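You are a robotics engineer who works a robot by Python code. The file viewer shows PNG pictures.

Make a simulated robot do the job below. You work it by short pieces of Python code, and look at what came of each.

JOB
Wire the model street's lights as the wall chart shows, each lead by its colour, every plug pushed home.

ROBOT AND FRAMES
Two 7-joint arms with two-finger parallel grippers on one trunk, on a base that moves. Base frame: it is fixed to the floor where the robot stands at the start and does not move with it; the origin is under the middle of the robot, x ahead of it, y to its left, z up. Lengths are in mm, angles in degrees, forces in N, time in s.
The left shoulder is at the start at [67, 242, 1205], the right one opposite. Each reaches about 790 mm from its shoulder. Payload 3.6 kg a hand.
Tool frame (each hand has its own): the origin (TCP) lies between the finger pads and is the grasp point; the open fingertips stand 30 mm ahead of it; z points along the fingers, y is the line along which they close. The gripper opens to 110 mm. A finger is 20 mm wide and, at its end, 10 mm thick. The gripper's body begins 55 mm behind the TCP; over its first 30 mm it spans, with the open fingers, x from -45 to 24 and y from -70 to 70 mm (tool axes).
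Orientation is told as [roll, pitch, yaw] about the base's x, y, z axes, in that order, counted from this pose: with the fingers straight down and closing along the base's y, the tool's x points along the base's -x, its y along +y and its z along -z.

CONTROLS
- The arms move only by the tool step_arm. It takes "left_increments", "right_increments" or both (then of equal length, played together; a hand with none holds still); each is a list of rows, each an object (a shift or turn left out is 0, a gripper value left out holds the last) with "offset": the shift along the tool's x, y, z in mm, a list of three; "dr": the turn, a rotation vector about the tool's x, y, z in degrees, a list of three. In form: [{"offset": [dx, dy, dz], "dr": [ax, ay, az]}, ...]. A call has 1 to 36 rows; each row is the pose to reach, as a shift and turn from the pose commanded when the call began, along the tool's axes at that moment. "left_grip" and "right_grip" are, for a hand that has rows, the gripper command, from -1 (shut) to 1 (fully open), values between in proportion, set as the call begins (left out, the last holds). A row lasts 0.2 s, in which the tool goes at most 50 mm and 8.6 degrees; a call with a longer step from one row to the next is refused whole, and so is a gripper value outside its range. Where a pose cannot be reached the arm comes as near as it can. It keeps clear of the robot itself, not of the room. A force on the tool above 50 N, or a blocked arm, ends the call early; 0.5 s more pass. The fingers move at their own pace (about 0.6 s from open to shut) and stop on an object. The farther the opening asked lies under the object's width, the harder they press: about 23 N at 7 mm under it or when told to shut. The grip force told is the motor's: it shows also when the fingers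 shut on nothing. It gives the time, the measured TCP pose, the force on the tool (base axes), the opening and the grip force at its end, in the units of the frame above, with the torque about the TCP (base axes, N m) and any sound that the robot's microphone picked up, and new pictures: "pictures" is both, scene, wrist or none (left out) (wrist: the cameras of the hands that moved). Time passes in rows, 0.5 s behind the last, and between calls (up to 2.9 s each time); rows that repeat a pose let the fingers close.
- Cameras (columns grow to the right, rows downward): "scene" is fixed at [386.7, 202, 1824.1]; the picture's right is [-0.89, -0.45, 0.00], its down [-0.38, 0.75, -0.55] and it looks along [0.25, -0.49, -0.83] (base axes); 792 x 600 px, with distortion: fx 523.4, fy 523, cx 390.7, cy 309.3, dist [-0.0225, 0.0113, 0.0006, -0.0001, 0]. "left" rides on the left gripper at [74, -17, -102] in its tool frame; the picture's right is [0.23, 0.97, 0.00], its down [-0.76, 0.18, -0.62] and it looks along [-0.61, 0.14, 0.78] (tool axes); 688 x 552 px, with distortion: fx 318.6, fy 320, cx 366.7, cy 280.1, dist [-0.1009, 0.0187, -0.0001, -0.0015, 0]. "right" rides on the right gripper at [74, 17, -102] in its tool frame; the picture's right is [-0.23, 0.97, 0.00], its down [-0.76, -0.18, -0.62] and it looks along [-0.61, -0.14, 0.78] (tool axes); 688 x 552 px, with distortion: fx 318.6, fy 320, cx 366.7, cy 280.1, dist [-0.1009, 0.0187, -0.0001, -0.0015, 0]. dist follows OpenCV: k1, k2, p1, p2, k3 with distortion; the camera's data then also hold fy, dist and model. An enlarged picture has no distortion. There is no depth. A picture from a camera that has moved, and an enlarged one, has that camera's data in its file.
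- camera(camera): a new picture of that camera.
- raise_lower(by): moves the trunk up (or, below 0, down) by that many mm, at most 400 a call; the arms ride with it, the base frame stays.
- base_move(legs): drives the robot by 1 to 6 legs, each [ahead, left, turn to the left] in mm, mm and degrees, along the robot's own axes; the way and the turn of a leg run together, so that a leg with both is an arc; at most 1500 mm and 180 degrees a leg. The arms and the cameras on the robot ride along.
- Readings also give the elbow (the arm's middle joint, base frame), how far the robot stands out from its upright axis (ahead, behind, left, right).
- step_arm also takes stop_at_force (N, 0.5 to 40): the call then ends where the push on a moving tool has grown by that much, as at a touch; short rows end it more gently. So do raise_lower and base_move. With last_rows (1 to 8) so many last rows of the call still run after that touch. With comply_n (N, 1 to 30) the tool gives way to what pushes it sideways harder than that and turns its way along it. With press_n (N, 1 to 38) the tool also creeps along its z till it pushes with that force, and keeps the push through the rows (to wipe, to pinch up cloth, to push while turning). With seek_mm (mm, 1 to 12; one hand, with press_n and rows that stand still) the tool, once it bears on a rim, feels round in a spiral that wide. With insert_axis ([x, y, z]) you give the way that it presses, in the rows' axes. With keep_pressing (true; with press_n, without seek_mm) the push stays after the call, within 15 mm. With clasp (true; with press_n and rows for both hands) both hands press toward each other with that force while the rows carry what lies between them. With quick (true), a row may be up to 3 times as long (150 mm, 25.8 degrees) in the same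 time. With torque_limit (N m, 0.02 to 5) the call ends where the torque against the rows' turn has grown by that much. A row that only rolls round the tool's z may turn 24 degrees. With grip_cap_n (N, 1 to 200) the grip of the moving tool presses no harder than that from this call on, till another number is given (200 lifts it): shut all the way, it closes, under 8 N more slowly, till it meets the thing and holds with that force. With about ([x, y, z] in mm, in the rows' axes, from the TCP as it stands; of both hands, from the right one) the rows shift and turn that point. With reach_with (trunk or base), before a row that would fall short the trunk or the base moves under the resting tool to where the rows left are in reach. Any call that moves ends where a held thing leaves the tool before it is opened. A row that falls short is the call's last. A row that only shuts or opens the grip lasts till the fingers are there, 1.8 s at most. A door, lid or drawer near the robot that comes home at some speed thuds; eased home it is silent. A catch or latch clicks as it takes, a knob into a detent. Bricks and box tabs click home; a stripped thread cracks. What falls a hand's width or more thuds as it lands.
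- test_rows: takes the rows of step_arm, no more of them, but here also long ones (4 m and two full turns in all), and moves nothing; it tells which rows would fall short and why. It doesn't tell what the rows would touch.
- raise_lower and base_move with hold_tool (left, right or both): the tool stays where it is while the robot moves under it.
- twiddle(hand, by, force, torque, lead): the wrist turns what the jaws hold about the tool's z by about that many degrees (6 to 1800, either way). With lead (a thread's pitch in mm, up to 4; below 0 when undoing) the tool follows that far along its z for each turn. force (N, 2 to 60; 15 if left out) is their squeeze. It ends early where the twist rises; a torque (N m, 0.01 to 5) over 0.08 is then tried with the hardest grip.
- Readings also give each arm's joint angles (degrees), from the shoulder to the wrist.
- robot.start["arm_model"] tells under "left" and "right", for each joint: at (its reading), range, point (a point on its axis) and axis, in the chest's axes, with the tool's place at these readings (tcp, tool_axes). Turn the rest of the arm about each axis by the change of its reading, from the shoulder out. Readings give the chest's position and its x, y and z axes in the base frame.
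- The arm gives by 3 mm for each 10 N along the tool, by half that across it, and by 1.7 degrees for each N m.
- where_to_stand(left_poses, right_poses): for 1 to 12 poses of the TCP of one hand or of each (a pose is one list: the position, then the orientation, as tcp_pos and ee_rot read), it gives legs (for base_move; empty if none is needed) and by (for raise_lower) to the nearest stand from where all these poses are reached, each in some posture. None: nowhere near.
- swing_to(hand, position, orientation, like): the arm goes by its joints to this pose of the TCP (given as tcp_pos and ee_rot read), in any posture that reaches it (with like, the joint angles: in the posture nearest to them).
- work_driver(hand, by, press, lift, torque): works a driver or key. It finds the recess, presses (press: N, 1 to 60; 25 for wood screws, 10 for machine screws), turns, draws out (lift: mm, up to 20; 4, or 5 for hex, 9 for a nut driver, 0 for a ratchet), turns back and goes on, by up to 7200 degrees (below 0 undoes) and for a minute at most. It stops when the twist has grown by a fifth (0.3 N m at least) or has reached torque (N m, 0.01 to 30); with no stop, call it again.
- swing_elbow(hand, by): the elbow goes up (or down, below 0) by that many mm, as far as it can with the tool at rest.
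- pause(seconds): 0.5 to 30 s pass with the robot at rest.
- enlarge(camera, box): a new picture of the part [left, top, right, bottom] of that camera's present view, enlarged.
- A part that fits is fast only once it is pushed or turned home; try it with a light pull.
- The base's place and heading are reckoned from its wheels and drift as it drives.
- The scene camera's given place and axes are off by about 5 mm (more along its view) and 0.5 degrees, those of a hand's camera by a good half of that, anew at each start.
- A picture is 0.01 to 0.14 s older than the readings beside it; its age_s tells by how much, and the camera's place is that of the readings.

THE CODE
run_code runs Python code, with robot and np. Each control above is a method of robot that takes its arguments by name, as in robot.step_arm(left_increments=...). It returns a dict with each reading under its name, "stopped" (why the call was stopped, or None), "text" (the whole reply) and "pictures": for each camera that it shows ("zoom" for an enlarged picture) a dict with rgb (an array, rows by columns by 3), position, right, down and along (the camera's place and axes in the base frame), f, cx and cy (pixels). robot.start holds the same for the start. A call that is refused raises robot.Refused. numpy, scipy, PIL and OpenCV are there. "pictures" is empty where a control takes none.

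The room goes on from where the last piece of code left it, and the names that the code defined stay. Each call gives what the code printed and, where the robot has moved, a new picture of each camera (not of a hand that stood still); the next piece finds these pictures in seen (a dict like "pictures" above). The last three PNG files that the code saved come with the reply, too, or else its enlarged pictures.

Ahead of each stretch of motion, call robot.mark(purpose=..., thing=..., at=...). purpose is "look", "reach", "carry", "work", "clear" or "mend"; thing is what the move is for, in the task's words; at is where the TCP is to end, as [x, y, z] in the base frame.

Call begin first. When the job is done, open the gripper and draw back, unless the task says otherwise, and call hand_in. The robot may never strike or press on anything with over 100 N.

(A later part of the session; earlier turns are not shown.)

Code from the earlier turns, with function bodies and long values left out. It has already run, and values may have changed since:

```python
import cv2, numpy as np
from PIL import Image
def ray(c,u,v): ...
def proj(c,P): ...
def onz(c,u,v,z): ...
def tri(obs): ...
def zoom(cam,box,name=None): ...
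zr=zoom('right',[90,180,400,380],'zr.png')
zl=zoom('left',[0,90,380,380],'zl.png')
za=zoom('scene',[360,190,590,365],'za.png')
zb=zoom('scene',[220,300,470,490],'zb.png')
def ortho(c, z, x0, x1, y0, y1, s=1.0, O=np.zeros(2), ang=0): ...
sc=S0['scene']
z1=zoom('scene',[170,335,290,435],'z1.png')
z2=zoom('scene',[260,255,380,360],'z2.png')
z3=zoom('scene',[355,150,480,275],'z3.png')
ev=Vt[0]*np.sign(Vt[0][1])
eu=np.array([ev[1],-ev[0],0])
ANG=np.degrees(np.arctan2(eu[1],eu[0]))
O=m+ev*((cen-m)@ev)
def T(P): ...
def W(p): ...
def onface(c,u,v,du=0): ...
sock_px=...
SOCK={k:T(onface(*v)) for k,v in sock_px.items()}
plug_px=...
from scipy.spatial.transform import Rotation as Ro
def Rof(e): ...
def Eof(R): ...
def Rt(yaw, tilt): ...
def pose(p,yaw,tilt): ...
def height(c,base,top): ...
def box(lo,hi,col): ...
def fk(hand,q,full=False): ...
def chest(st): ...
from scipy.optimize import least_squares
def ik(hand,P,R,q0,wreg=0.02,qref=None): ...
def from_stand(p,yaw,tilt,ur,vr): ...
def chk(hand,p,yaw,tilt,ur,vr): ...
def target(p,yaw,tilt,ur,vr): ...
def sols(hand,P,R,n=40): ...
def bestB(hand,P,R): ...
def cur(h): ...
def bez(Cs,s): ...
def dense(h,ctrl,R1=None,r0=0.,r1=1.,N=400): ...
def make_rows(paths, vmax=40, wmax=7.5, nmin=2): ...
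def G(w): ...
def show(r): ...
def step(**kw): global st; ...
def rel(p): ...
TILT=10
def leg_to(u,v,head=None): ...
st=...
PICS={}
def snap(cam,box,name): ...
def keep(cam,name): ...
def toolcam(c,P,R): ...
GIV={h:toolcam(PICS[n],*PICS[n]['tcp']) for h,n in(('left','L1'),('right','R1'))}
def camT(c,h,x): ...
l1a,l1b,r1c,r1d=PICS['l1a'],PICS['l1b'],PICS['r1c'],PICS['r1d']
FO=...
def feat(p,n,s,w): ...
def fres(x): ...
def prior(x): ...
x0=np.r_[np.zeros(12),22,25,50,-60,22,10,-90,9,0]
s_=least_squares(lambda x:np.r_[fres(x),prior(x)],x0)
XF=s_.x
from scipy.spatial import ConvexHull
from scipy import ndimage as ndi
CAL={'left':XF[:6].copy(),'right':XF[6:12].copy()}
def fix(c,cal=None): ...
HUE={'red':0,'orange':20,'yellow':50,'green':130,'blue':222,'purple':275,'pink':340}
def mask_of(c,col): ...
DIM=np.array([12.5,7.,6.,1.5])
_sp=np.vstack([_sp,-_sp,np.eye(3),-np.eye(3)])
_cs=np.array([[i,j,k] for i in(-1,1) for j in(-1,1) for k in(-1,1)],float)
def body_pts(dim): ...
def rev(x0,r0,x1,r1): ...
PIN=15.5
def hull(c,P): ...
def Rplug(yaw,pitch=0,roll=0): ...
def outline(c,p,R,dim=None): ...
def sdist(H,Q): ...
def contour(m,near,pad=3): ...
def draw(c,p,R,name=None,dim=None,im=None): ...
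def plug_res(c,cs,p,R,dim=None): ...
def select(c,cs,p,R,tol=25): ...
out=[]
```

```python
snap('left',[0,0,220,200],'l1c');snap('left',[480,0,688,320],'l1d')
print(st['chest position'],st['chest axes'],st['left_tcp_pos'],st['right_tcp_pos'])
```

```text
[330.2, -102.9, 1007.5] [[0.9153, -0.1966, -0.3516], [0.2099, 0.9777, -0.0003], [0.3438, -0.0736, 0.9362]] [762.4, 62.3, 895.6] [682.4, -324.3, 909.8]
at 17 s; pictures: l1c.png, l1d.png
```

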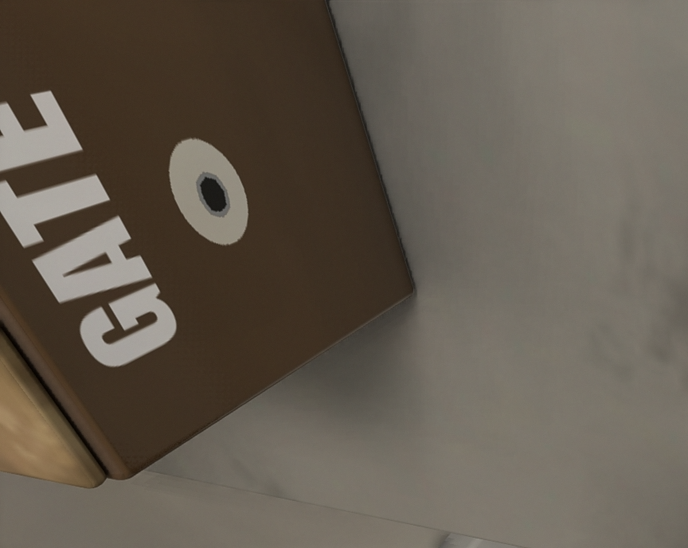

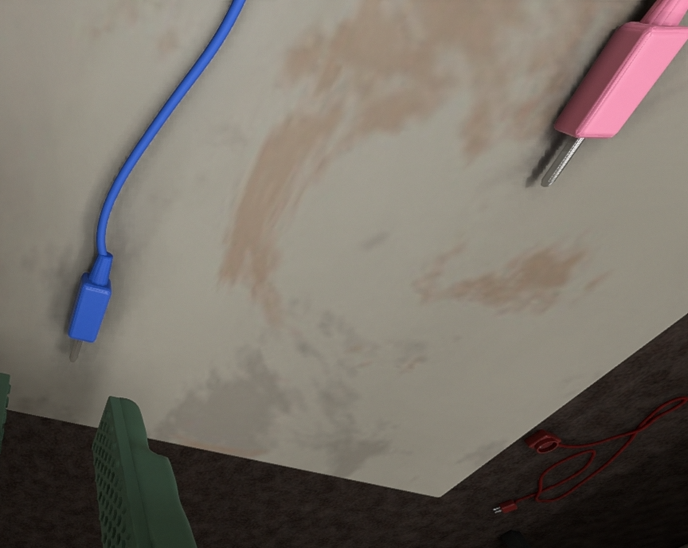

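```python
def mk(c,cam,stt=None,stand=0):
    d=dict(c);d['cam']=cam;d['stand']=stand
    if cam!='scene' and stt is not None: d['tcp']=(np.array(stt[cam+'_tcp_pos']),Rof(stt[cam+'_ee_rot']))
    return d
for n,c in dict(za=za,zb=zb,z1=z1,z2=z2,z3=z3,sc=sc).items(): PICS[n]=mk(c,'scene')
PICS['zr']=mk(zr,'right',robot.start);PICS['zl']=mk(zl,'left',robot.start)
for n in('L1','R1','l1a','l1b','l1c','l1d','r1a','r1b','r1c','r1d'): PICS[n]['stand']=1
OB=[]
def add(pic,**kw):
    for k,v in kw.items(): OB.append((pic,k,v))
add('z2',redL=(408,431),whiteL=(690,388),blueR=(769,429))
add('zb',blueL=(60,594),pinkL=(334,593),pinkR=(637,36),blackL=(652,112),purpleL=(536,413))
add('za',greenL=(130,405),blackL=(227,501),pinkR=(212,416),orangeL=(388,571),yellowR=(175,217),orangeR=(726,161),blackR=(612,127),greenR=(475,34))
add('r1a',blueR=(323,367),whiteL=(539,296));add('r1b',redL=(228,33),HIN=(438,122),SA=(350,364),SB=(311,471))
add('r1d',blackL=(144,333),pinkR=(272,386),greenL=(370,324))
add('l1a',blueL=(354,320));add('l1d',pinkL=(546,185));add('l1c',GATE=(213,194))
add('zr',orangeL=(592,175),orangeR=(51,177),blackR=(128,258),blackL=(620,278),pinkR=(575,315),greenL=(602,352),greenR=(172,361),whiteL=(669,368),blueR=(668,338))
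add('zl',orangeL=(236,134),blackL=(268,259),pinkR=(215,279),greenL=(248,328),yellowR=(89,332),purpleL=(524,285),pinkL=(667,358),BAT=(158,415),FIN=(85,393),F1=(37,385))
for k,(c,u,v) in sock_px.items(): OB.append(('z1' if c is z1 else 'z2' if c is z2 else 'z3',k,(u,v)))
SN=list(SOCK);TN=sorted({k for _,k,_ in OB if k not in SOCK})
def movecam(c,t,rv,about):
    d=dict(c);M=Ro.from_rotvec(np.radians(rv)).as_matrix();d['position']=about+M@(np.array(c['position'])-about)+t
    for k in('right','down','along'): d[k]=M@np.array(c[k])
    return d
B1=np.array([205.3,-77.4,0])
def unpack(x):
    return dict(f=x[:21],sc=x[21:27],od=x[27:30],zt=x[30],zs=x[31],u0=x[32],da=x[33],sv=x[34:34+18],tp=x[52:].reshape(-1,2))
def bares(x,verbose=False):
    p=unpack(x);cal={'left':p['f'][:6],'right':p['f'][6:12]};C={}
    for n in {o[0] for o in OB}:
        c=PICS[n]
        if c['cam']=='scene': C[n]=movecam(c,p['sc'][:3],p['sc'][3:],np.array(sc['position']))
        else:
            C[n]=fix(c,cal)
            if c['stand']==1: C[n]=movecam(C[n],np.r_[p['od'][:2],0],[0,0,p['od'][2]],B1)
    L={k:W([p['u0']+np.radians(p['da'])*v,v,p['zs']]) for k,v in zip(SN,p['sv'])}
    L.update({k:np.r_[xy,p['zt']] for k,xy in zip(TN,p['tp'])})
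    r=np.array([(proj(C[n],L[k])[0]-uv)/(1. if k in SOCK else 2.) for n,k,uv in OB])
    if verbose:
        for (n,k,uv),e in zip(OB,r):
            if np.abs(e).max()>1.5: print(n,k,e)
        return C,L
    return np.r_[r.ravel(),fres(p['f']),prior(p['f']),p['sc'][:3]/5,p['sc'][3:]/.5,p['od'][:2]/10,p['od'][2]/1]
tp0=[onz(PICS[n],*uv,786)[:2] for k in TN for n,kk,uv in [next(o for o in OB if o[1]==k)]]
x0=np.r_[XF,np.zeros(9),786,823,0,0,[SOCK[k][1] for k in SN],np.ravel(tp0)]
s_=least_squares(bares,x0,loss='soft_l1');XB=s_.x;p=unpack(XB);sd=unpack(np.sqrt(np.diag(np.linalg.inv(s_.jac.T@s_.jac))))
np.set_printoptions(precision=2)
for k in('f','sc','od','zt','zs','u0','da','sv'): print(k,p[k],'+-',sd[k])
C_,L_=bares(XB,True);print(s_.cost);np.set_printoptions(precision=1)
```

```text
f [  3.02   2.79  -3.56  -0.03  -0.04   0.09   1.91   0.06  -0.04  -0.41
  -0.12   0.02  22.73  25.24  46.   -64.9   24.12   6.51 -88.93   8.98
   1.12] +- [0.5  0.36 0.97 0.09 0.17 0.13 0.54 0.37 0.95 0.11 0.16 0.13 0.82 0.39
 0.69 0.91 0.88 0.16 0.88 0.49 0.27]
sc [-2.45 -1.54  7.48  0.02  0.23 -0.51] +- [4.47 3.46 5.91 0.22 0.24 0.17]
od [ 2.52 -1.06  0.44] +- [3.46 2.28 0.19]
zt 804.1978606611023 +- 1.9562343979496368
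zs 843.7903602048358 +- 1.9217250285781635
u0 -18.984841095590962 +- 3.7082995573896382
da 0.45371978526271334 +- 0.185600870531533
sv [ 446.73  376.57  306.44  238.34  200.33  161.93  124.13   66.06   25.91
  -14.2   -83.14 -151.92 -190.53 -228.38 -266.28 -334.04 -404.55 -473.77] +- [2.49 2.21 1.98 1.87 1.83 1.83 1.78 1.92 2.05 2.12 2.31 2.61 2.72 2.9
 3.05 3.34 3.66 3.98]
z2 redL [-0.72 -1.97]
z2 whiteL [-0.67 -2.03]
r1d blackL [-1.89  1.49]
zl FIN [-2.81  2.3 ]
34.04553048869029
at 17 s; pictures: none, as the robot has not moved
```

```python
CAL={'left':p['f'][:6].copy(),'right':p['f'][6:12].copy()}
SCAL=p['sc'].copy()
# table frame in true coordinates
O_true=W([p['u0'],0,0]);ANG_true=ANG-p['da']
def setframe(o,a):
    global O,ANG,eu,ev
    O=np.array([o[0],o[1],0.]);ANG=float(a);eu=np.array([np.cos(np.radians(a)),np.sin(np.radians(a)),0]);ev=np.array([-eu[1],eu[0],0])
setframe(O_true,ANG_true)
ZP=804.5;ZS=844.
SOCK={k:np.array([0,v,ZS]) for k,v in zip(SN,p['sv'])}
def scfix(c): return movecam(c,SCAL[:3],SCAL[3:],np.array(sc['position']))
PL={k:T(onz(scfix(v[0]),v[1],v[2],ZP+1)) for k,v in plug_px.items()}
Mo=Ro.from_euler('z',-p['od'][2],degrees=True).as_matrix()
setframe(B1+Mo@(O_true-np.r_[p['od'][:2],0]-B1),ANG_true-p['od'][2])
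def fitplug(nm,col,yaw,near=(344,200),free_dim=False,z=None):
    z=ZP if z is None else z
    c=fix(PICS[nm]);cs,cen_=contour(mask_of(c,col),near)
    p=onz(c,*cen_,z);x=np.r_[p[:2],ANG+yaw,DIM[:3]]
    wd=0.3 if free_dim else 300
    for it in range(3):
        q=select(c,cs,np.r_[x[:2],z],Rplug(x[2]))
        x=least_squares(lambda x:np.r_[plug_res(c,q,np.r_[x[:2],z],Rplug(x[2]),np.r_[x[3:],DIM[3]]),(x[3:]-DIM[:3])*wd],x,loss='soft_l1').x
    print(nm,T(np.r_[x[:2],z]),round(x[2]-ANG,1),x[3:]*2)
    return np.r_[x[:2],z],x[2],draw(c,np.r_[x[:2],z],Rplug(x[2]),dim=np.r_[x[3:],DIM[3]])
DIM=np.array([12,5.5,5.5,1.5])
gl=fitplug('l1a','blue',90,free_dim=True);gr=fitplug('r1a','blue',-90,free_dim=True)
print(PL['blueL'],PL['blueR'])
def grasp_pose(p,yaw,up=0,tilt=None,roll=0,back=1.5,tipz=None):
    # fingertip middle 'back' mm behind the plug's middle, at height tipz+up
    tilt=TILT if tilt is None else tilt;tipz=ZTAB+3 if tipz is None else tipz
    R=Rof([roll,-tilt,yaw]);d=Rplug(yaw)[:,0]
    mid=np.r_[p[:2],ZP]-back*d
    tip=mid+R[:,2]*((tipz-ZP)/R[2,2])
    return tip-R[:,2]*(30+up),R
ZTAB=799.
tl,Rl=grasp_pose(gl[0],gl[1],up=24);tr,Rr=grasp_pose(gr[0],gr[1],up=24)
print(T(tl),T(tr))
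robot.mark(purpose='reach',thing='blue lead, both plugs',at=[float(x) for x in tl])
step(**make_rows({'left':dense('left',[tl+[0,0,15],tl],Rl),'right':dense('right',[tr+[0,0,15],tr],Rr)},vmax=25),left_grip=G(26),right_grip=G(26))
keep('left','L2');keep('right','R2')
snap('left',[280,140,460,290],'l2a');snap('right',[260,140,440,290],'r2a')
```

```text
l1a [-149.3  480.3  804.5] 90.3 [27.4 12.   5.6]
r1a [-148.7   78.8  804.5] -90.4 [27.3 11.8  5.4]
[-147.7  479.2  805.5] [-148.3   78.8  805.5]
[-149.2  469.8  855.2] [-148.7   89.3  855.2]
t 18.6 stopped: None
l [-148.8  468.9  855.3] [  0.2 -10.1  90.5] F [0.6 0.9 0.4] w 26.0 g 0.1 q [ 137.   48. -114.  117. -114.  107.  -59.]
r [-148.8   90.2  857.4] [  0.  -10.  -90.2] F [ 0.3  0.4 -0.6] w 26.5 g 0.1 q [ 126.   32.  -99.  112. -118.  115.  -49.]
left joints allow a turn about the tool's z of: [110.0, -260.0] | right joints allow a turn about the tool's z of: [250.0, -130.0]
at 19 s; pictures: scene, right, left, l2a.png, r2a.png
```

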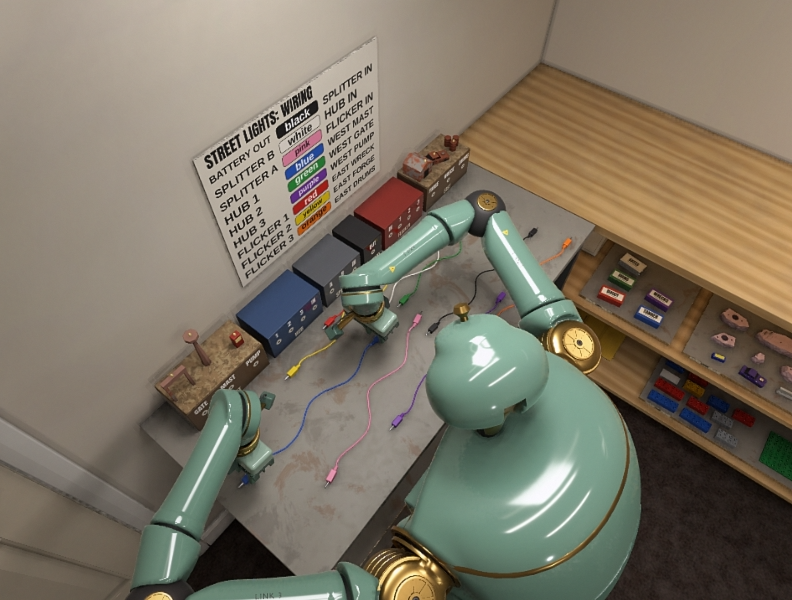

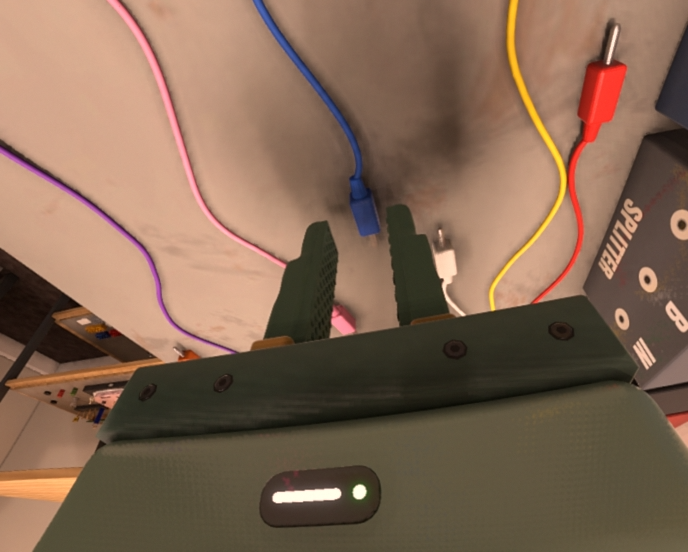

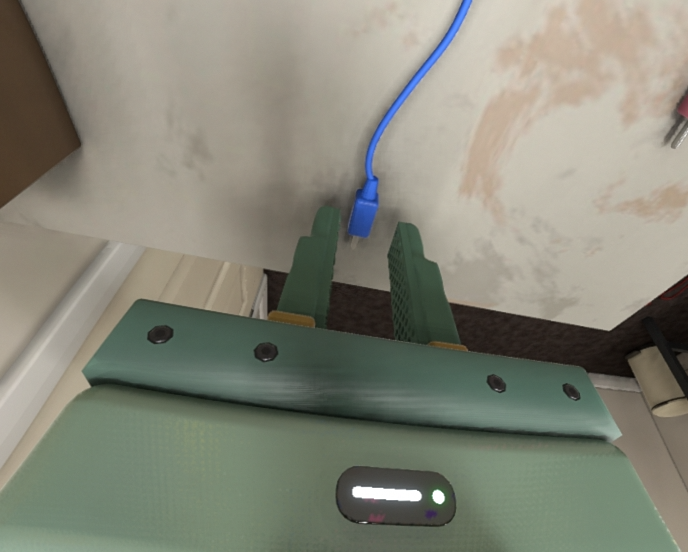

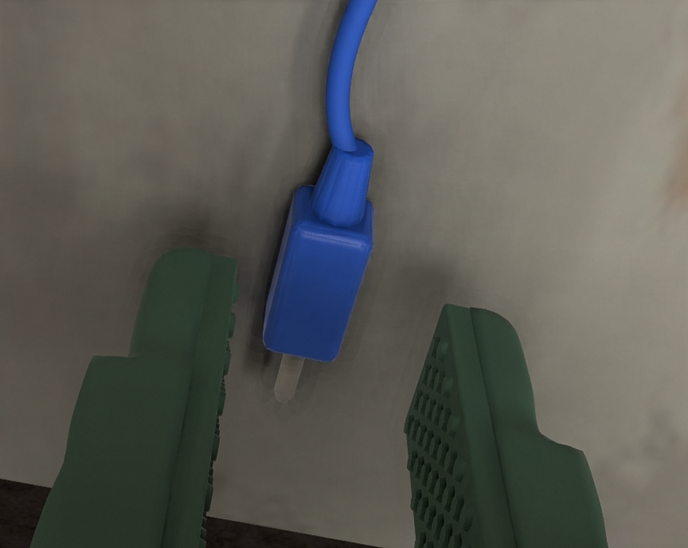

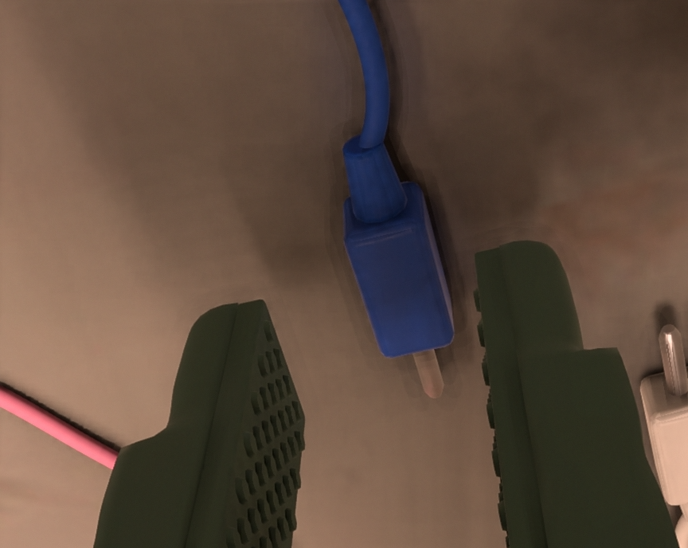

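```python
snap('right',[520,0,688,200],'r2b');snap('right',[560,180,688,350],'r2c')
# table height from the texture in two views of each hand
def tableh(n1,n2,cen,half=45,zs=np.arange(788,812,1.)):
    a,b=fix(PICS[n1]),fix(PICS[n2]);res=[]
    for z in zs:
        f=[]
        for c in(a,b):
            g=ortho(c,z,cen[0]-half,cen[0]+half,cen[1]-half,cen[1]+half,2,O[:2],ANG).astype(np.float32)
            g=np.log(g+5);g=g[...,0]-g[...,2];f.append(cv2.GaussianBlur(g,(0,0),1.5)-cv2.GaussianBlur(g,(0,0),12))
        res.append(np.corrcoef(f[0].ravel(),f[1].ravel())[0,1])
    return zs[np.argmax(res)],round(max(res),2)
print('L',tableh('L1','L2',(-225,450),35),tableh('L1','L2',(-290,470),30))
print('blueL tip',T(tri([(fix(PICS['l1a']),354,320),(fix(PICS['l2a']),282,403)])[0]),'boot',T(tri([(fix(PICS['l1a']),430,45),(fix(PICS['l2a']),346,147)])[0]))
print('blueR tip',T(tri([(fix(PICS['r1a']),323,367),(fix(PICS['r2a']),435,398)])[0]),'boot',T(tri([(fix(PICS['r1a']),241,92),(fix(PICS['r2a']),371,143)])[0]),'white',T(tri([(fix(PICS['r1a']),539,296),(fix(PICS['r2a']),669,325)])[0]))
print('corner',T(tri([(fix(PICS['l1d']),441,497),(fix(PICS['L2']),611,330.5)])[0]),T(tri([(fix(PICS['l1c']),416,292),(fix(PICS['L2']),81.5,146)])[0]))
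```

```text
L (np.float64(794.0), np.float64(0.96)) (np.float64(795.0), np.float64(0.92))
blueL tip [-148.2  504.8  806.9] boot [-147.4  458.   804.1]
blueR tip [-146.8   56.2  810.4] boot [-145.9  103.2  810.4] white [-108.6   60.   809. ]
corner [-385.   545.9  797.7] [ -2.5 472.9 804.4]
at 19 s; pictures: r2b.png, r2c.png
```

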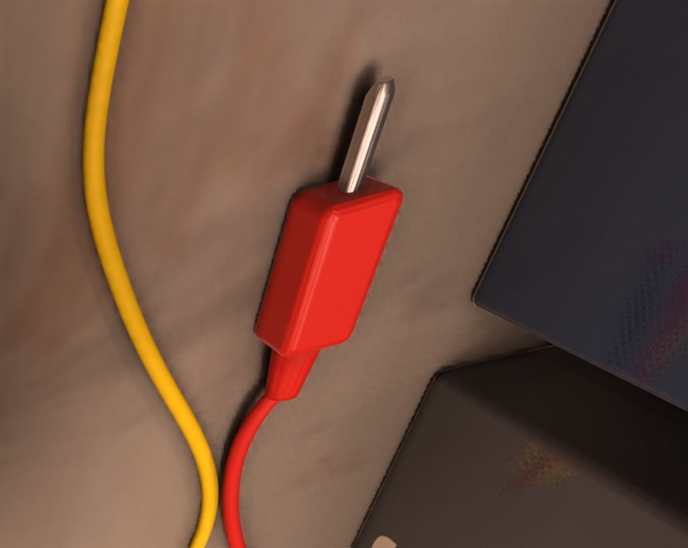

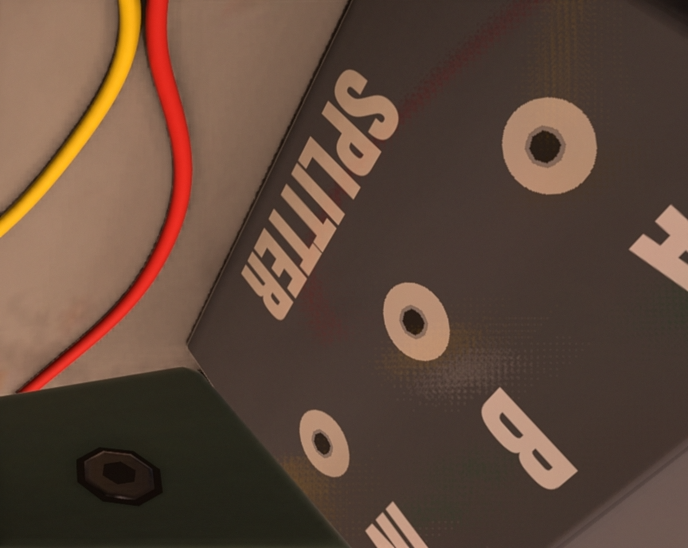

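```python
DIM=np.array([12,6,6,1.5])
gl=fitplug('l2a','blue',90,near=(320,280));gr=fitplug('r2a','blue',-90,near=(390,280))
Image.fromarray(np.hstack([gl[2],gr[2]])).save('fit.png')
def rows_to(h,pts,R1=None):
    P0,Ra=cur(h);R1=Ra if R1 is None else R1;rv=np.degrees(Ro.from_matrix(Ra.T@R1).as_rotvec())
    return [{'offset':[float(x) for x in Ra.T@(np.array(p_)-P0)],'dr':[float(x) for x in rv*min(1,(i+1)/2)]} for i,p_ in enumerate(pts)]
tl,Rl=grasp_pose(gl[0],gl[1])
ups=[19,14,10,7]+list(np.arange(5.5,-9,-1.5))
pts=[tl-Rl[:,2]*u for u in ups];pts.append(pts[-1]-Rl[:,2]*1.5)
robot.mark(purpose='reach',thing='blue lead, left plug',at=[float(x) for x in tl])
step(left_increments=rows_to('left',pts,Rl),stop_at_force=3,last_rows=1)
print(st['text'][-400:]);print(T(tl))
```

```text
l2a [-148.   479.6  804.5] 90.1 [24.  11.7 12. ]
r2a [-147.7   77.9  804.5] -90.7 [24.  11.6 12. ]
t 21.8 stopped: None
l [-146.6  474.5  832.1] [-0.1 -9.7 90. ] F [-0.8  0.7  0. ] w 26.0 g 0.0 q [ 134.   49. -114.  118. -116.  104.  -58.]
r [-148.9   90.1  857.8] [  0.  -10.  -90.2] F [-0.8  0.   0.6] w 26.5 g 0.1 q [ 126.   32.  -99.  112. -118.  115.  -49.]
left joints allow a turn about the tool's z of: [120.0, -260.0] | a touch in row 11; it went on from row 15

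right_elbow: [532.8, -535.9, 1070.6]
left joints allow a turn about the tool's z of: [120.0, -260.0]
a touch in row 11; it went on from row 15
trunk travel left (down, up): [-120.0, 643.0]
robot x, y, heading: [205.2, -77.4, -12.3]
stands out: [563.0, 306.0, 529.0, 444.0]
chest position: [330.4, -103.2, 1007.3]
chest axes: [[0.9151, -0.1965, -0.352], [0.21, 0.9777, 0.0], [0.3442, -0.0739, 0.936]]
[-147.9  473.4  831.5]
at 22 s; pictures: scene, left, fit.png
```

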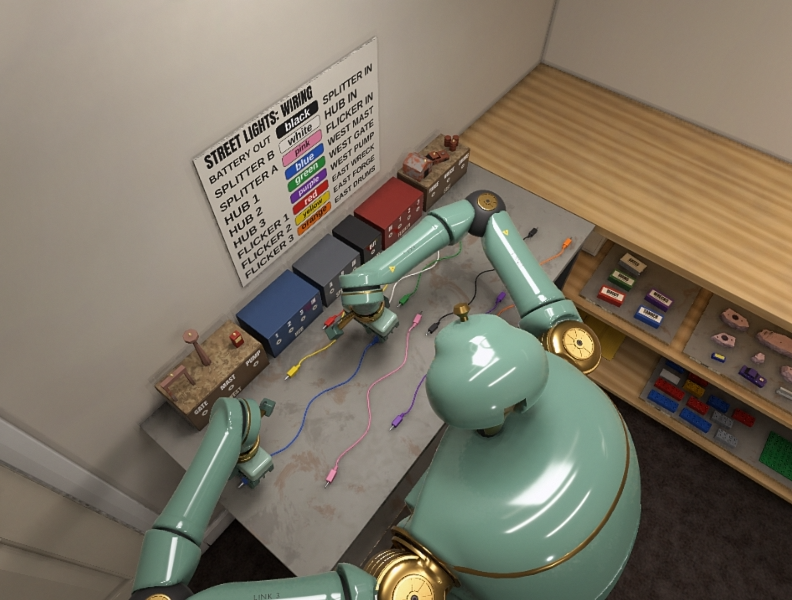

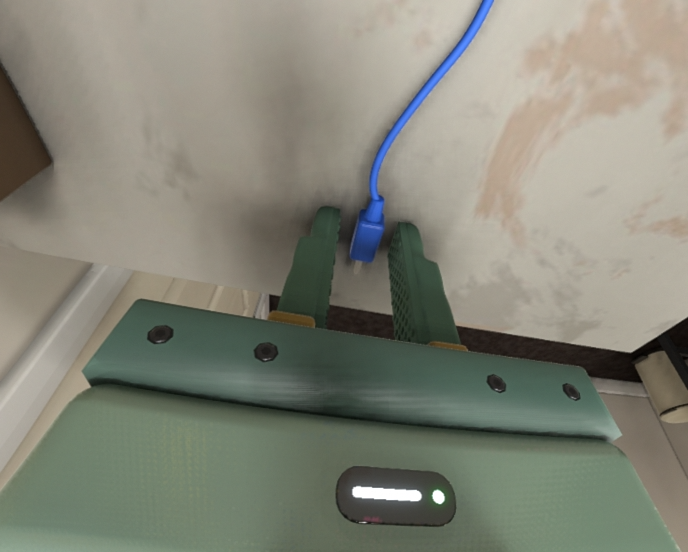

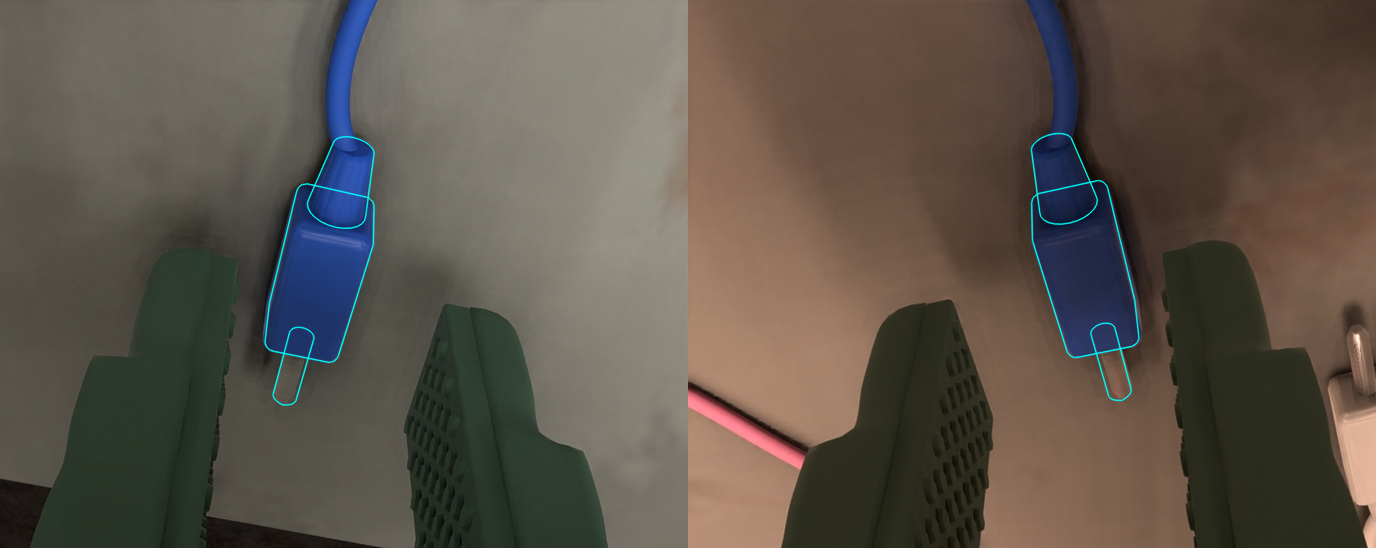

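```python
snap('left',[290,170,450,300],'l3a');keep('left','L3')
tr,Rr=grasp_pose(gr[0],gr[1])
ups=[19,13,8,5]+list(np.arange(3.5,-7,-1.5))
pts=[tr-Rr[:,2]*u for u in ups];pts.append(pts[-1]-Rr[:,2]*1.5)
robot.mark(purpose='reach',thing='blue lead, right plug',at=[float(x) for x in tr])
step(right_increments=rows_to('right',pts,Rr),stop_at_force=3,last_rows=1)
snap('right',[280,170,440,300],'r3a');keep('right','R3')
gl3=fitplug('l3a','blue',90,near=(330,280));gr3=fitplug('r3a','blue',-90,near=(380,280))
for h,g in(('left',gl3),('right',gr3)):
    P,R=cur(h);print(h,'plug in tool',R.T@(g[0]-P))
Image.fromarray(np.hstack([gl3[2],gr3[2]])).save('fit.png')
```

```text
t 24.9 stopped: None
l [-146.6  474.7  832.1] [-0.1 -9.7 90. ] F [0.1 0.5 0.1] w 26.0 g 0.1 q [ 134.   49. -114.  118. -116.  104.  -58.]
r [-147.7   84.1  833.5] [ -0.2 -10.1 -90.7] F [-0.1 -0.7 -0.6] w 26.5 g 0.1 q [ 123.   32. -101.  112. -120.  113.  -47.]
right joints allow a turn about the tool's z of: [240.0, -130.0] | a touch in row 10; it went on from row 12
l3a [-147.7  480.6  804.5] 90.0 [24.  11.5 12. ]
r3a [-147.7   76.5  804.5] -90.1 [24.  11.4 12. ]
left plug in tool [-1.2  1.1 28.2]
right plug in tool [-2.5  0.2 29.9]
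at 25 s; pictures: scene, right, l3a.png, r3a.png, fit.png
```

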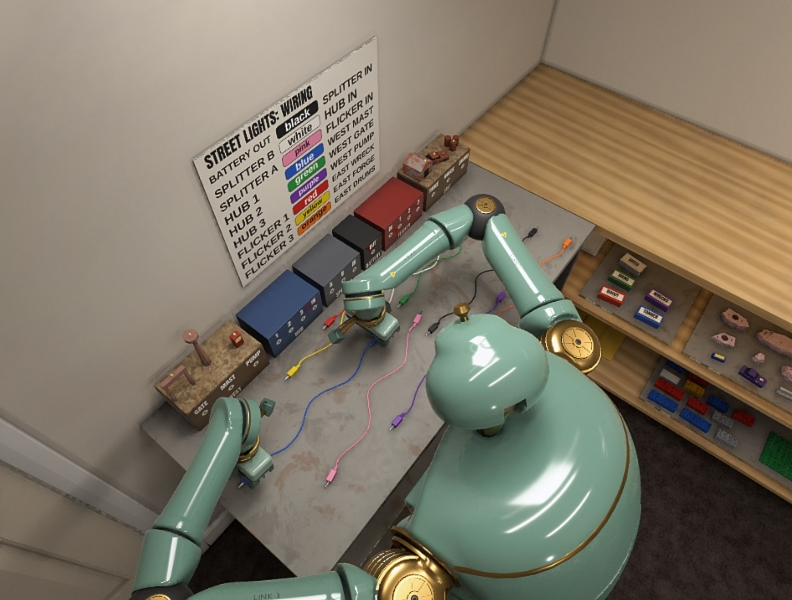

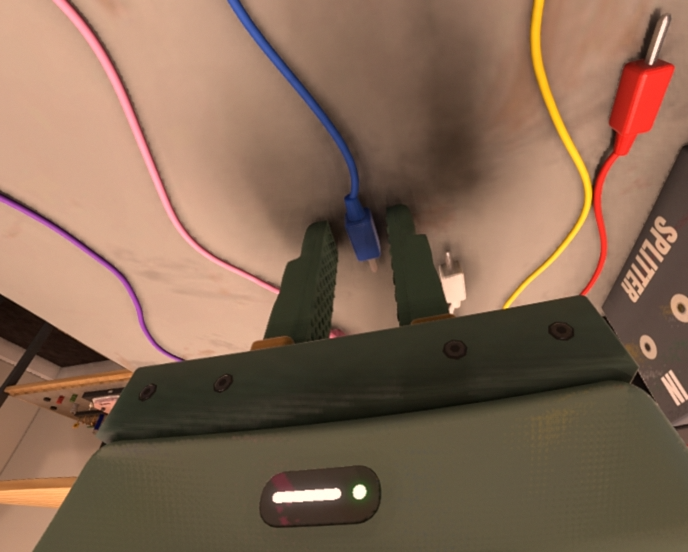

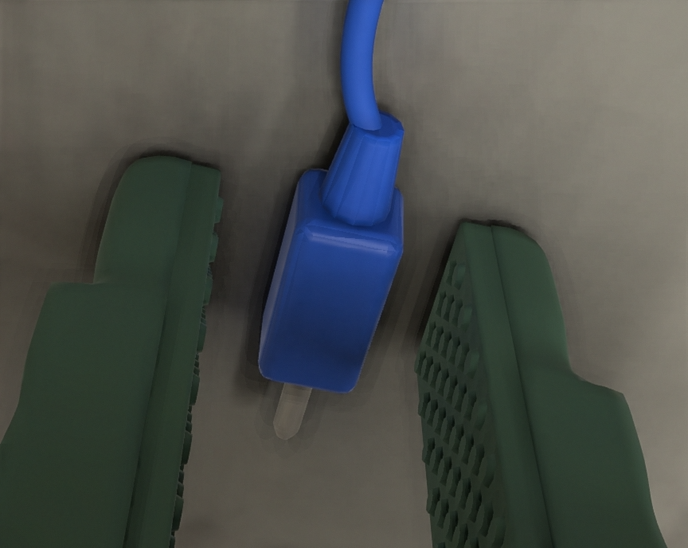

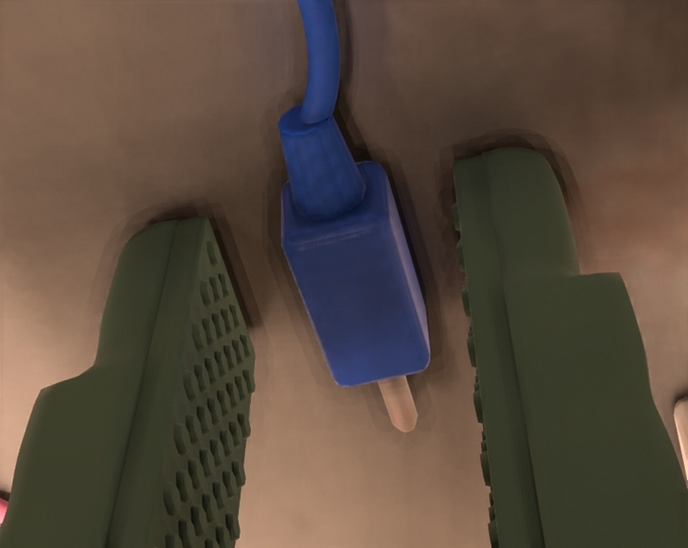

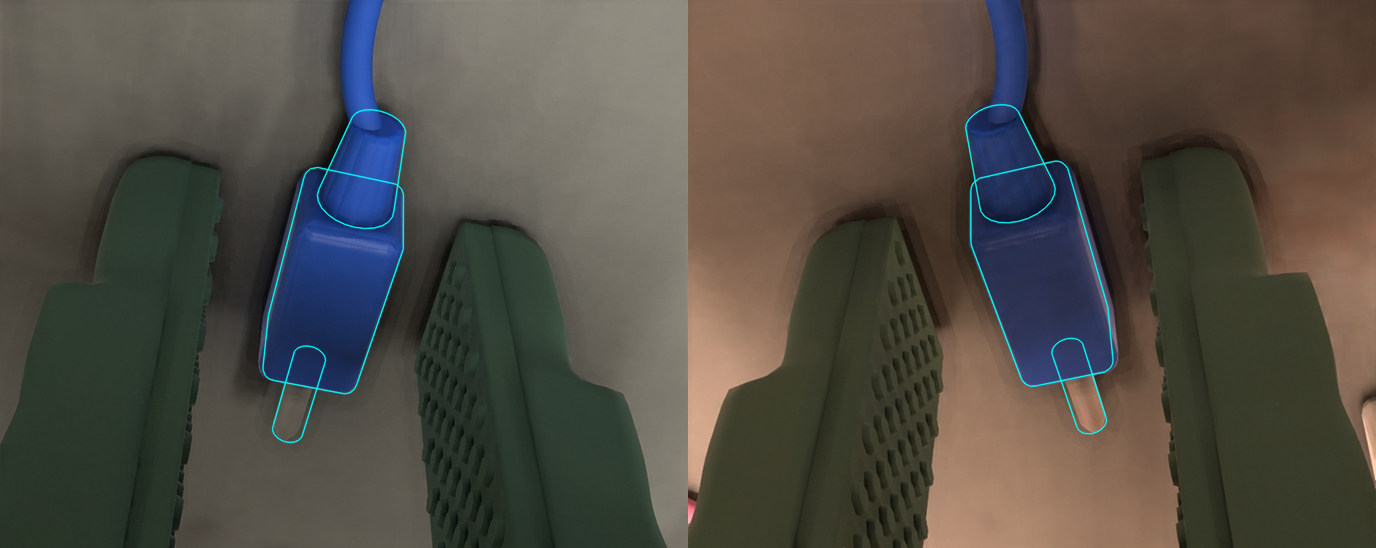

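```python
HOLD=[{'offset':[0,0,0]}]
step(left_increments=HOLD*2,right_increments=HOLD*2,left_grip=-1,right_grip=-1)
snap('left',[290,170,450,300],'l4a');snap('right',[280,170,440,300],'r4a')
```

```text
t 26.1 stopped: None
l [-146.7  474.7  832.2] [-0.1 -9.7 90. ] F [-0.7  0.   0.2] w 11.0 g 23.2 q [ 134.   49. -114.  118. -116.  104.  -58.]
r [-147.4   84.1  832. ] [ -0.2 -10.1 -90.7] F [-0.3  0.1  1.1] w 10.8 g 23.0 q [ 123.   32. -101.  112. -120.  113.  -47.]
left joints allow a turn about the tool's z of: [120.0, -260.0] | right joints allow a turn about the tool's z of: [240.0, -130.0]
at 26 s; pictures: scene, right, left, l4a.png, r4a.png
```

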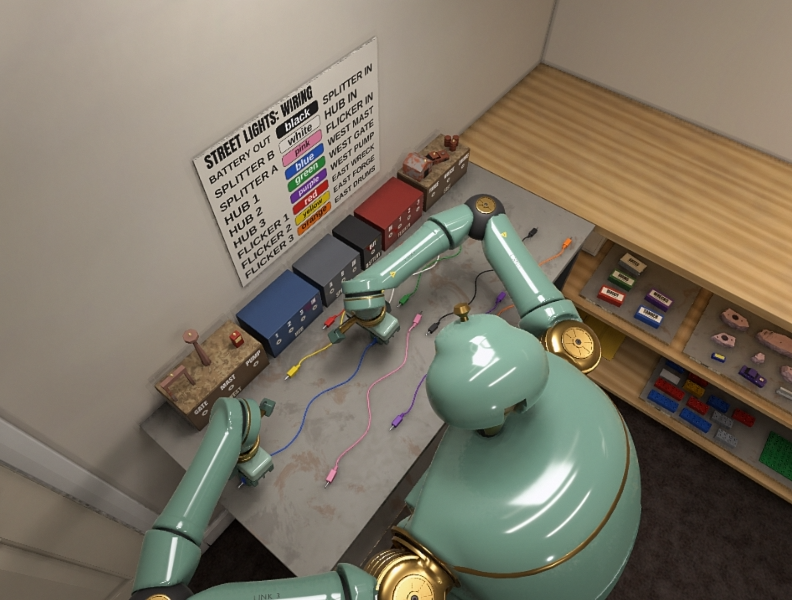

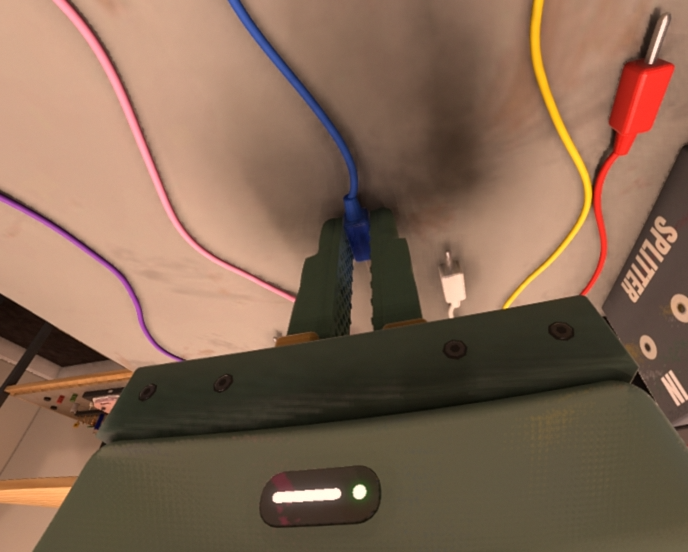

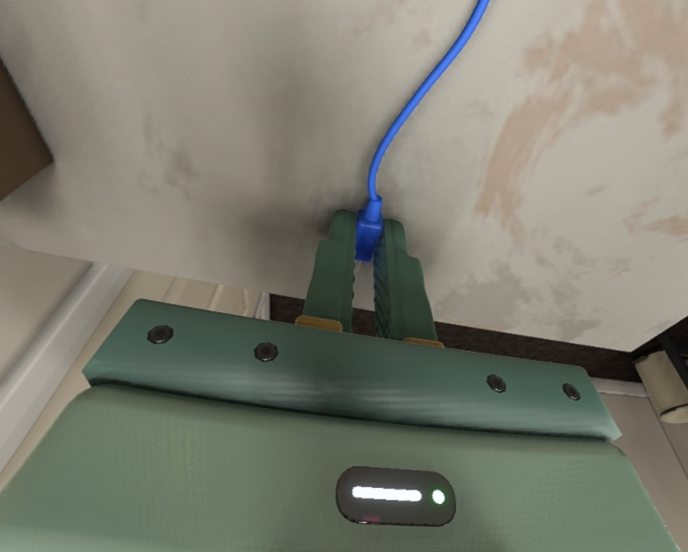

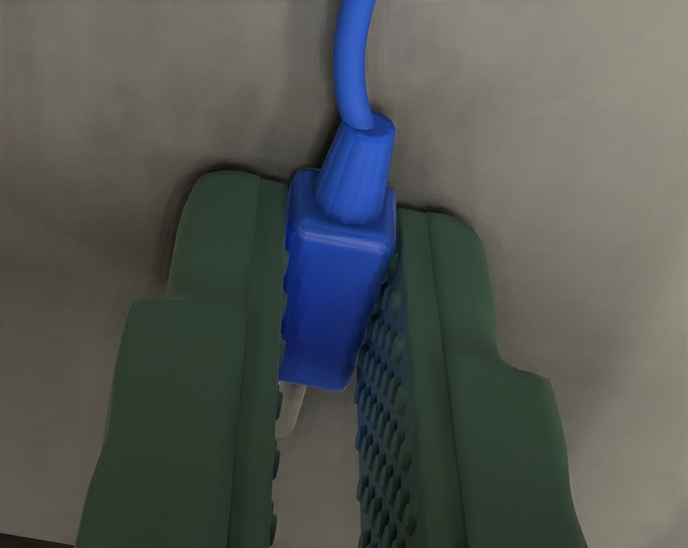

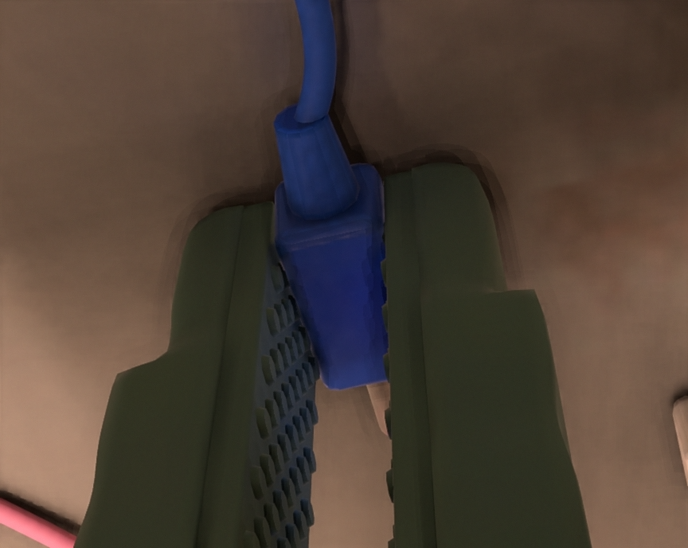

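```python
ZP=806.3;ZTAB=800.3;ZS=845.
INH={}
def inhand_from(h,nm,col,yaw,near):
    g=fitplug(nm,col,yaw,near=near);P,R=PICS[nm]['tcp'];q=R.T@(g[0]-P);q[1]=0
    ax=R.T@Rplug(g[1])[:,0];INH[h]=(q,np.degrees(np.arctan2(ax[2],-ax[0])));print(h,INH[h])
inhand_from('left','l3a','blue',90,(330,280));inhand_from('right','r3a','blue',-90,(380,280))
def ins_pose(h,sk,gap,dv=0,dz=0):
    # gap: pin tip to box face (home = -PIN)
    q,t=INH[h];R=Rof([0,-t,ANG]);c=W(SOCK[sk]+[-(gap+PIN+12),dv,dz]);return c-R@q,R
def carry_paths(sl,sr,gl=18,gr=18,dvl=0,dvr=0,lift=75):
    out={}
    for h,s,g,dv in(('left',sl,gl,dvl),('right',sr,gr,dvr)):
        P0,_=cur(h);P1,R1=ins_pose(h,s,g,dv)
        out[h]=dense(h,[P0+[0,0,lift],P0*.5+P1*.5+[0,0,lift+10],P1-35*eu+[0,0,40],P1],R1,0.08,0.85)
    return out
paths=carry_paths('MAST','H1');rows=make_rows(paths,vmax=35,wmax=7.5)
print(len(rows['left_increments']),robot.test_rows(**rows)['text'])
```

```text
l3a [-147.4  478.9  806.3] 90.0 [24.  11.2 12. ]
left (array([ 0.1,  0. , 26.2]), np.float64(9.700055452345948))
r3a [-147.4   78.2  806.3] -90.1 [24.  11.1 12. ]
right (array([-1.1,  0. , 27.8]), np.float64(10.09811944144267))
16 every row is in reach
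at 26 s; pictures: scene
```

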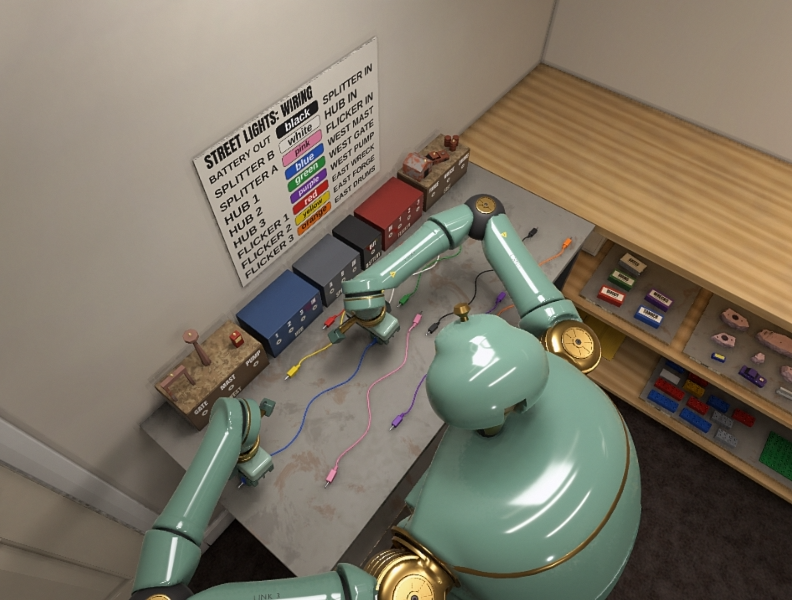

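```python
robot.mark(purpose='carry',thing='blue lead',at=[float(x) for x in paths['left'][0][-1]])
step(**rows)
keep('left','L5');keep('right','R5')
```

```text
t 29.8 stopped: None
l [-50.9 377.1 870.3] [ 0.1 -9.9 -0.1] F [-0.6 -0.1  0.9] w 11.0 g 23.1 q [ 134.   32. -111.   98. -107.   90. -144.]
r [-52.2 238.7 871.5] [  0.  -10.2   0. ] F [0.5 0.5 0. ] w 10.8 g 22.6 q [ 128.    7. -102.   81. -110.   96. -136.]
left joints allow a turn about the tool's z of: [30.0, -340.0] | right joints allow a turn about the tool's z of: [330.0, -30.0]
at 30 s; pictures: scene, right, left
```

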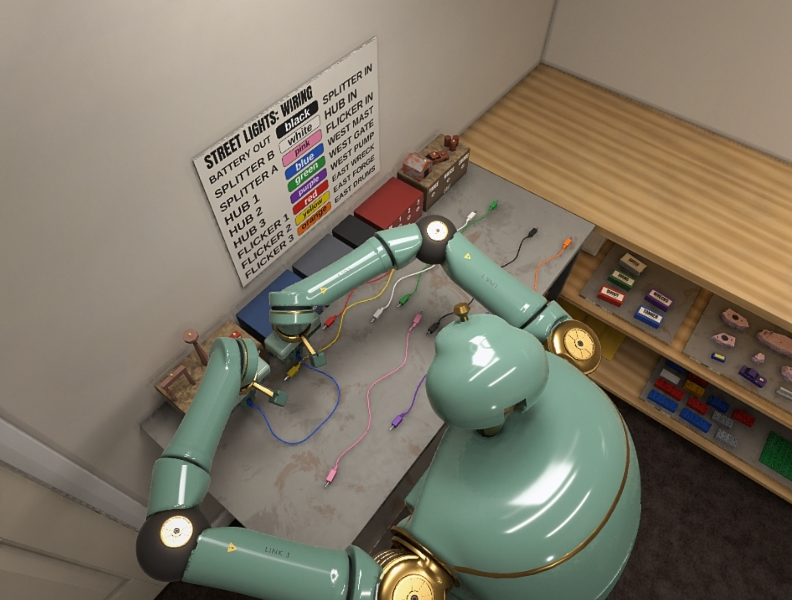

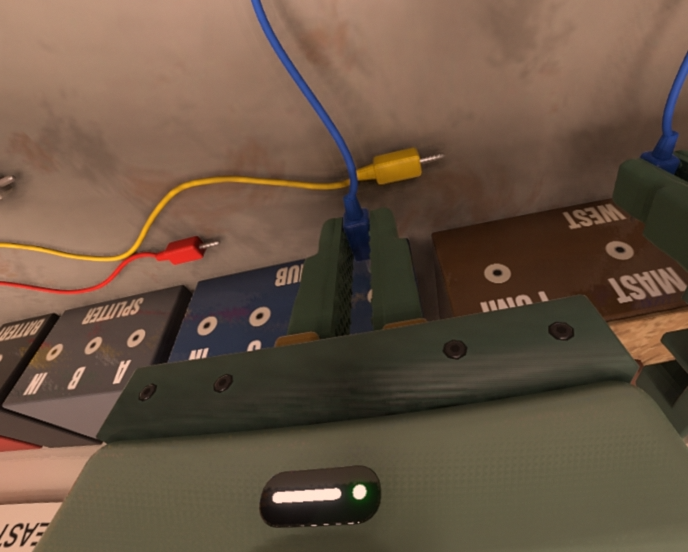

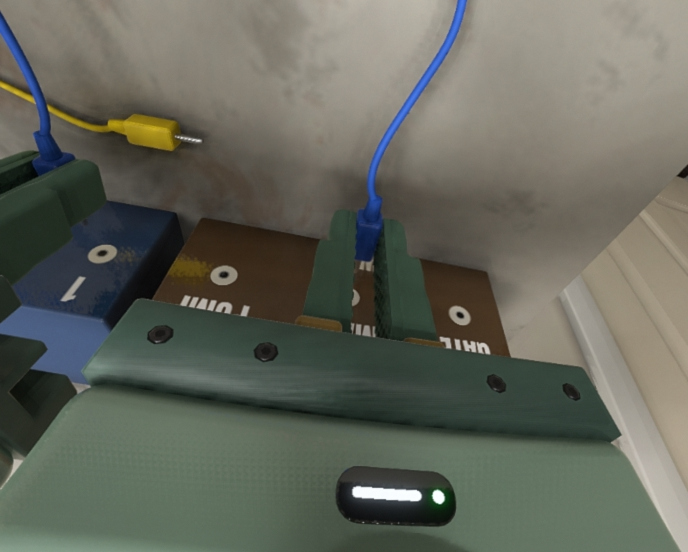

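```python
def find_ring(c,near,rpx):
    im=cv2.GaussianBlur(c['rgb'].astype(np.float32),(0,0),1.0)
    if c['cam']=='right': im=im*np.array([1/1.25,1,1.12],np.float32)
    g=im.min(2);best=None
    yy,xx=np.mgrid[:g.shape[0],:g.shape[1]];loc=((xx-near[0])**2+(yy-near[1])**2)<(2.2*rpx)**2
    if loc.sum()<50: return None
    hi=np.percentile(g[loc],97);lo=np.percentile(g[loc],35);m=g>(hi+lo)/2
    cs,hr=cv2.findContours(m.astype(np.uint8),cv2.RETR_CCOMP,cv2.CHAIN_APPROX_NONE)
    for i,k in enumerate(cs):
        if hr[0][i][3]!=-1 or hr[0][i][2]==-1 or len(k)<60: continue
        (x,y),(a,b),an=cv2.fitEllipse(k)
        if not(1.2*rpx<max(a,b)<2.8*rpx): continue
        q=(k[:,0]-[x,y])@np.array([[np.cos(np.radians(an)),-np.sin(np.radians(an))],[np.sin(np.radians(an)),np.cos(np.radians(an))]])
        e=np.std(np.hypot(q[:,0]/a*2,q[:,1]/b*2));d=np.hypot(x-near[0],y-near[1])
        if e<0.025 and d<2.2*rpx and(best is None or d<best[0]): best=(d,k[:,0].astype(float))
    return None if best is None else best[1]
def ring_center(c,k):
    # back-project the ring's edge onto the face plane, fit a circle, project its centre
    Q=np.array([T(onface(c,*uv)) for uv in k[::3]])[:,1:]
    A=np.c_[2*Q,np.ones(len(Q))];s=np.linalg.lstsq(A,(Q**2).sum(1),rcond=None)[0]
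    return proj(c,W([0,s[0],s[1]]))[0],np.sqrt(s[2]+s[0]**2+s[1]**2)
RINGS=[]
def sockets_seen(h,tag,names=None,maxd=330):
    base=keep(h,tag);cf=fix(base);obs=[];tiles=[]
    for k in(names or SOCK):
        P=W(SOCK[k]);d=P-cf['position']
        if np.linalg.norm(d)>maxd or d@cf['along']<0.62*np.linalg.norm(d): continue
        u,v=proj(cf,P)[0]
        if not(14<u<674 and 14<v<400): continue
        s=34;x0=int(np.clip(u-s*1.25,0,688-2.5*s));y0=int(np.clip(v-s,0,552-2*s))
        c=dict(zoom(h,[x0,y0,x0+2.5*s,y0+2*s]));c['cam']=h;c['tcp']=base['tcp'];f=fix(c)
        near=proj(f,P)[0];rpx=7*f['f']/(d@f['along']);kk=find_ring(c,near,rpx)
        im=c['rgb'].copy()
        if kk is not None:
            uv,rad=ring_center(f,kk);c2=dict(c);c2.pop('rgb');obs.append((c2,k,uv,rad));cv2.circle(im,tuple(np.round(uv).astype(int)),6,(255,0,255),-1)
        cv2.circle(im,tuple(np.round(near).astype(int)),6,(0,255,0),-1);cv2.putText(im,h[0]+' '+k,(10,60),0,2,(255,255,0),4);tiles.append(cv2.resize(im,(172,137),interpolation=cv2.INTER_AREA))
    RINGS.append((tag,obs));return obs,tiles
def montage(tiles,name,n=7):
    tiles=list(tiles)+[np.zeros_like(tiles[0])]*(-len(tiles)%n)
    Image.fromarray(np.vstack([np.hstack(tiles[i:i+n]) for i in range(0,len(tiles),n)])).save(name)
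def locate(obs,free_yaw=True):
    # shift (u,v,z) and turn of the socket row as this hand sees it
    v0=np.mean([SOCK[k][1] for _,k,_,_ in obs])
    def pt(k,x): return W(SOCK[k]+x[:3]+[-np.radians(x[3])*(SOCK[k][1]-v0),0,np.radians(x[4])*(SOCK[k][1]-v0)])
    def res(x):
        r=[]
        for c,k,uv,_ in obs:
            f=fix(c);o,d=ray(f,*uv);P=pt(k,x)-o;r+=list((P-d*(P@d))/0.15)
        return np.r_[r,x[:3]/10,x[3]/.5,x[4]/.2]
    s=least_squares(res,np.zeros(5));sd=np.sqrt(np.diag(np.linalg.inv(s.jac.T@s.jac)))
    print('  seen',[k for _,k,_,_ in obs],'shift',s.x.round(2).tolist(),'+-',sd.round(2).tolist(),'rms mm',round(float(np.sqrt(np.mean(s.fun[:-5]**2))*.15*1.22),2),'ring r',np.array([o[3] for o in obs]))
    return lambda k:pt(k,s.x),s.x,v0
oL,tL=sockets_seen('left','L5');oR,tR=sockets_seen('right','R5');montage(tL+tR,'rings.png')
fL,xL,_=locate(oL);fR,xR,_=locate(oR)
for k in('H1','PUMP','MAST'): print(k,T(fL(k)),T(fR(k)))
snap('left',[290,185,450,315],'l5a');snap('right',[280,185,440,315],'r5a')
```

```text
seen ['GATE', 'PUMP', 'H1'] shift [-0.28, 0.17, 1.45, -0.02, -0.0] +- [0.17, 0.16, 0.15, 0.15, 0.12] rms mm 0.0 ring r [7.1 7.1 7.1]
  seen ['MAST', 'PUMP', 'H3', 'HIN', 'SA', 'SB', 'SIN'] shift [0.32, -0.1, 0.87, 0.07, 0.04] +- [0.09, 0.11, 0.08, 0.05, 0.04] rms mm 0.04 ring r [7.  7.1 7.1 7.  7.  7.  7. ]
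H1 [ -0.3 238.5 845.5] [  0.2 238.2 844.9]
PUMP [ -0.3 306.6 845.5] [  0.1 306.3 845. ]
MAST [ -0.3 376.7 845.4] [  0.  376.5 845. ]
at 30 s; pictures: rings.png, l5a.png, r5a.png
```

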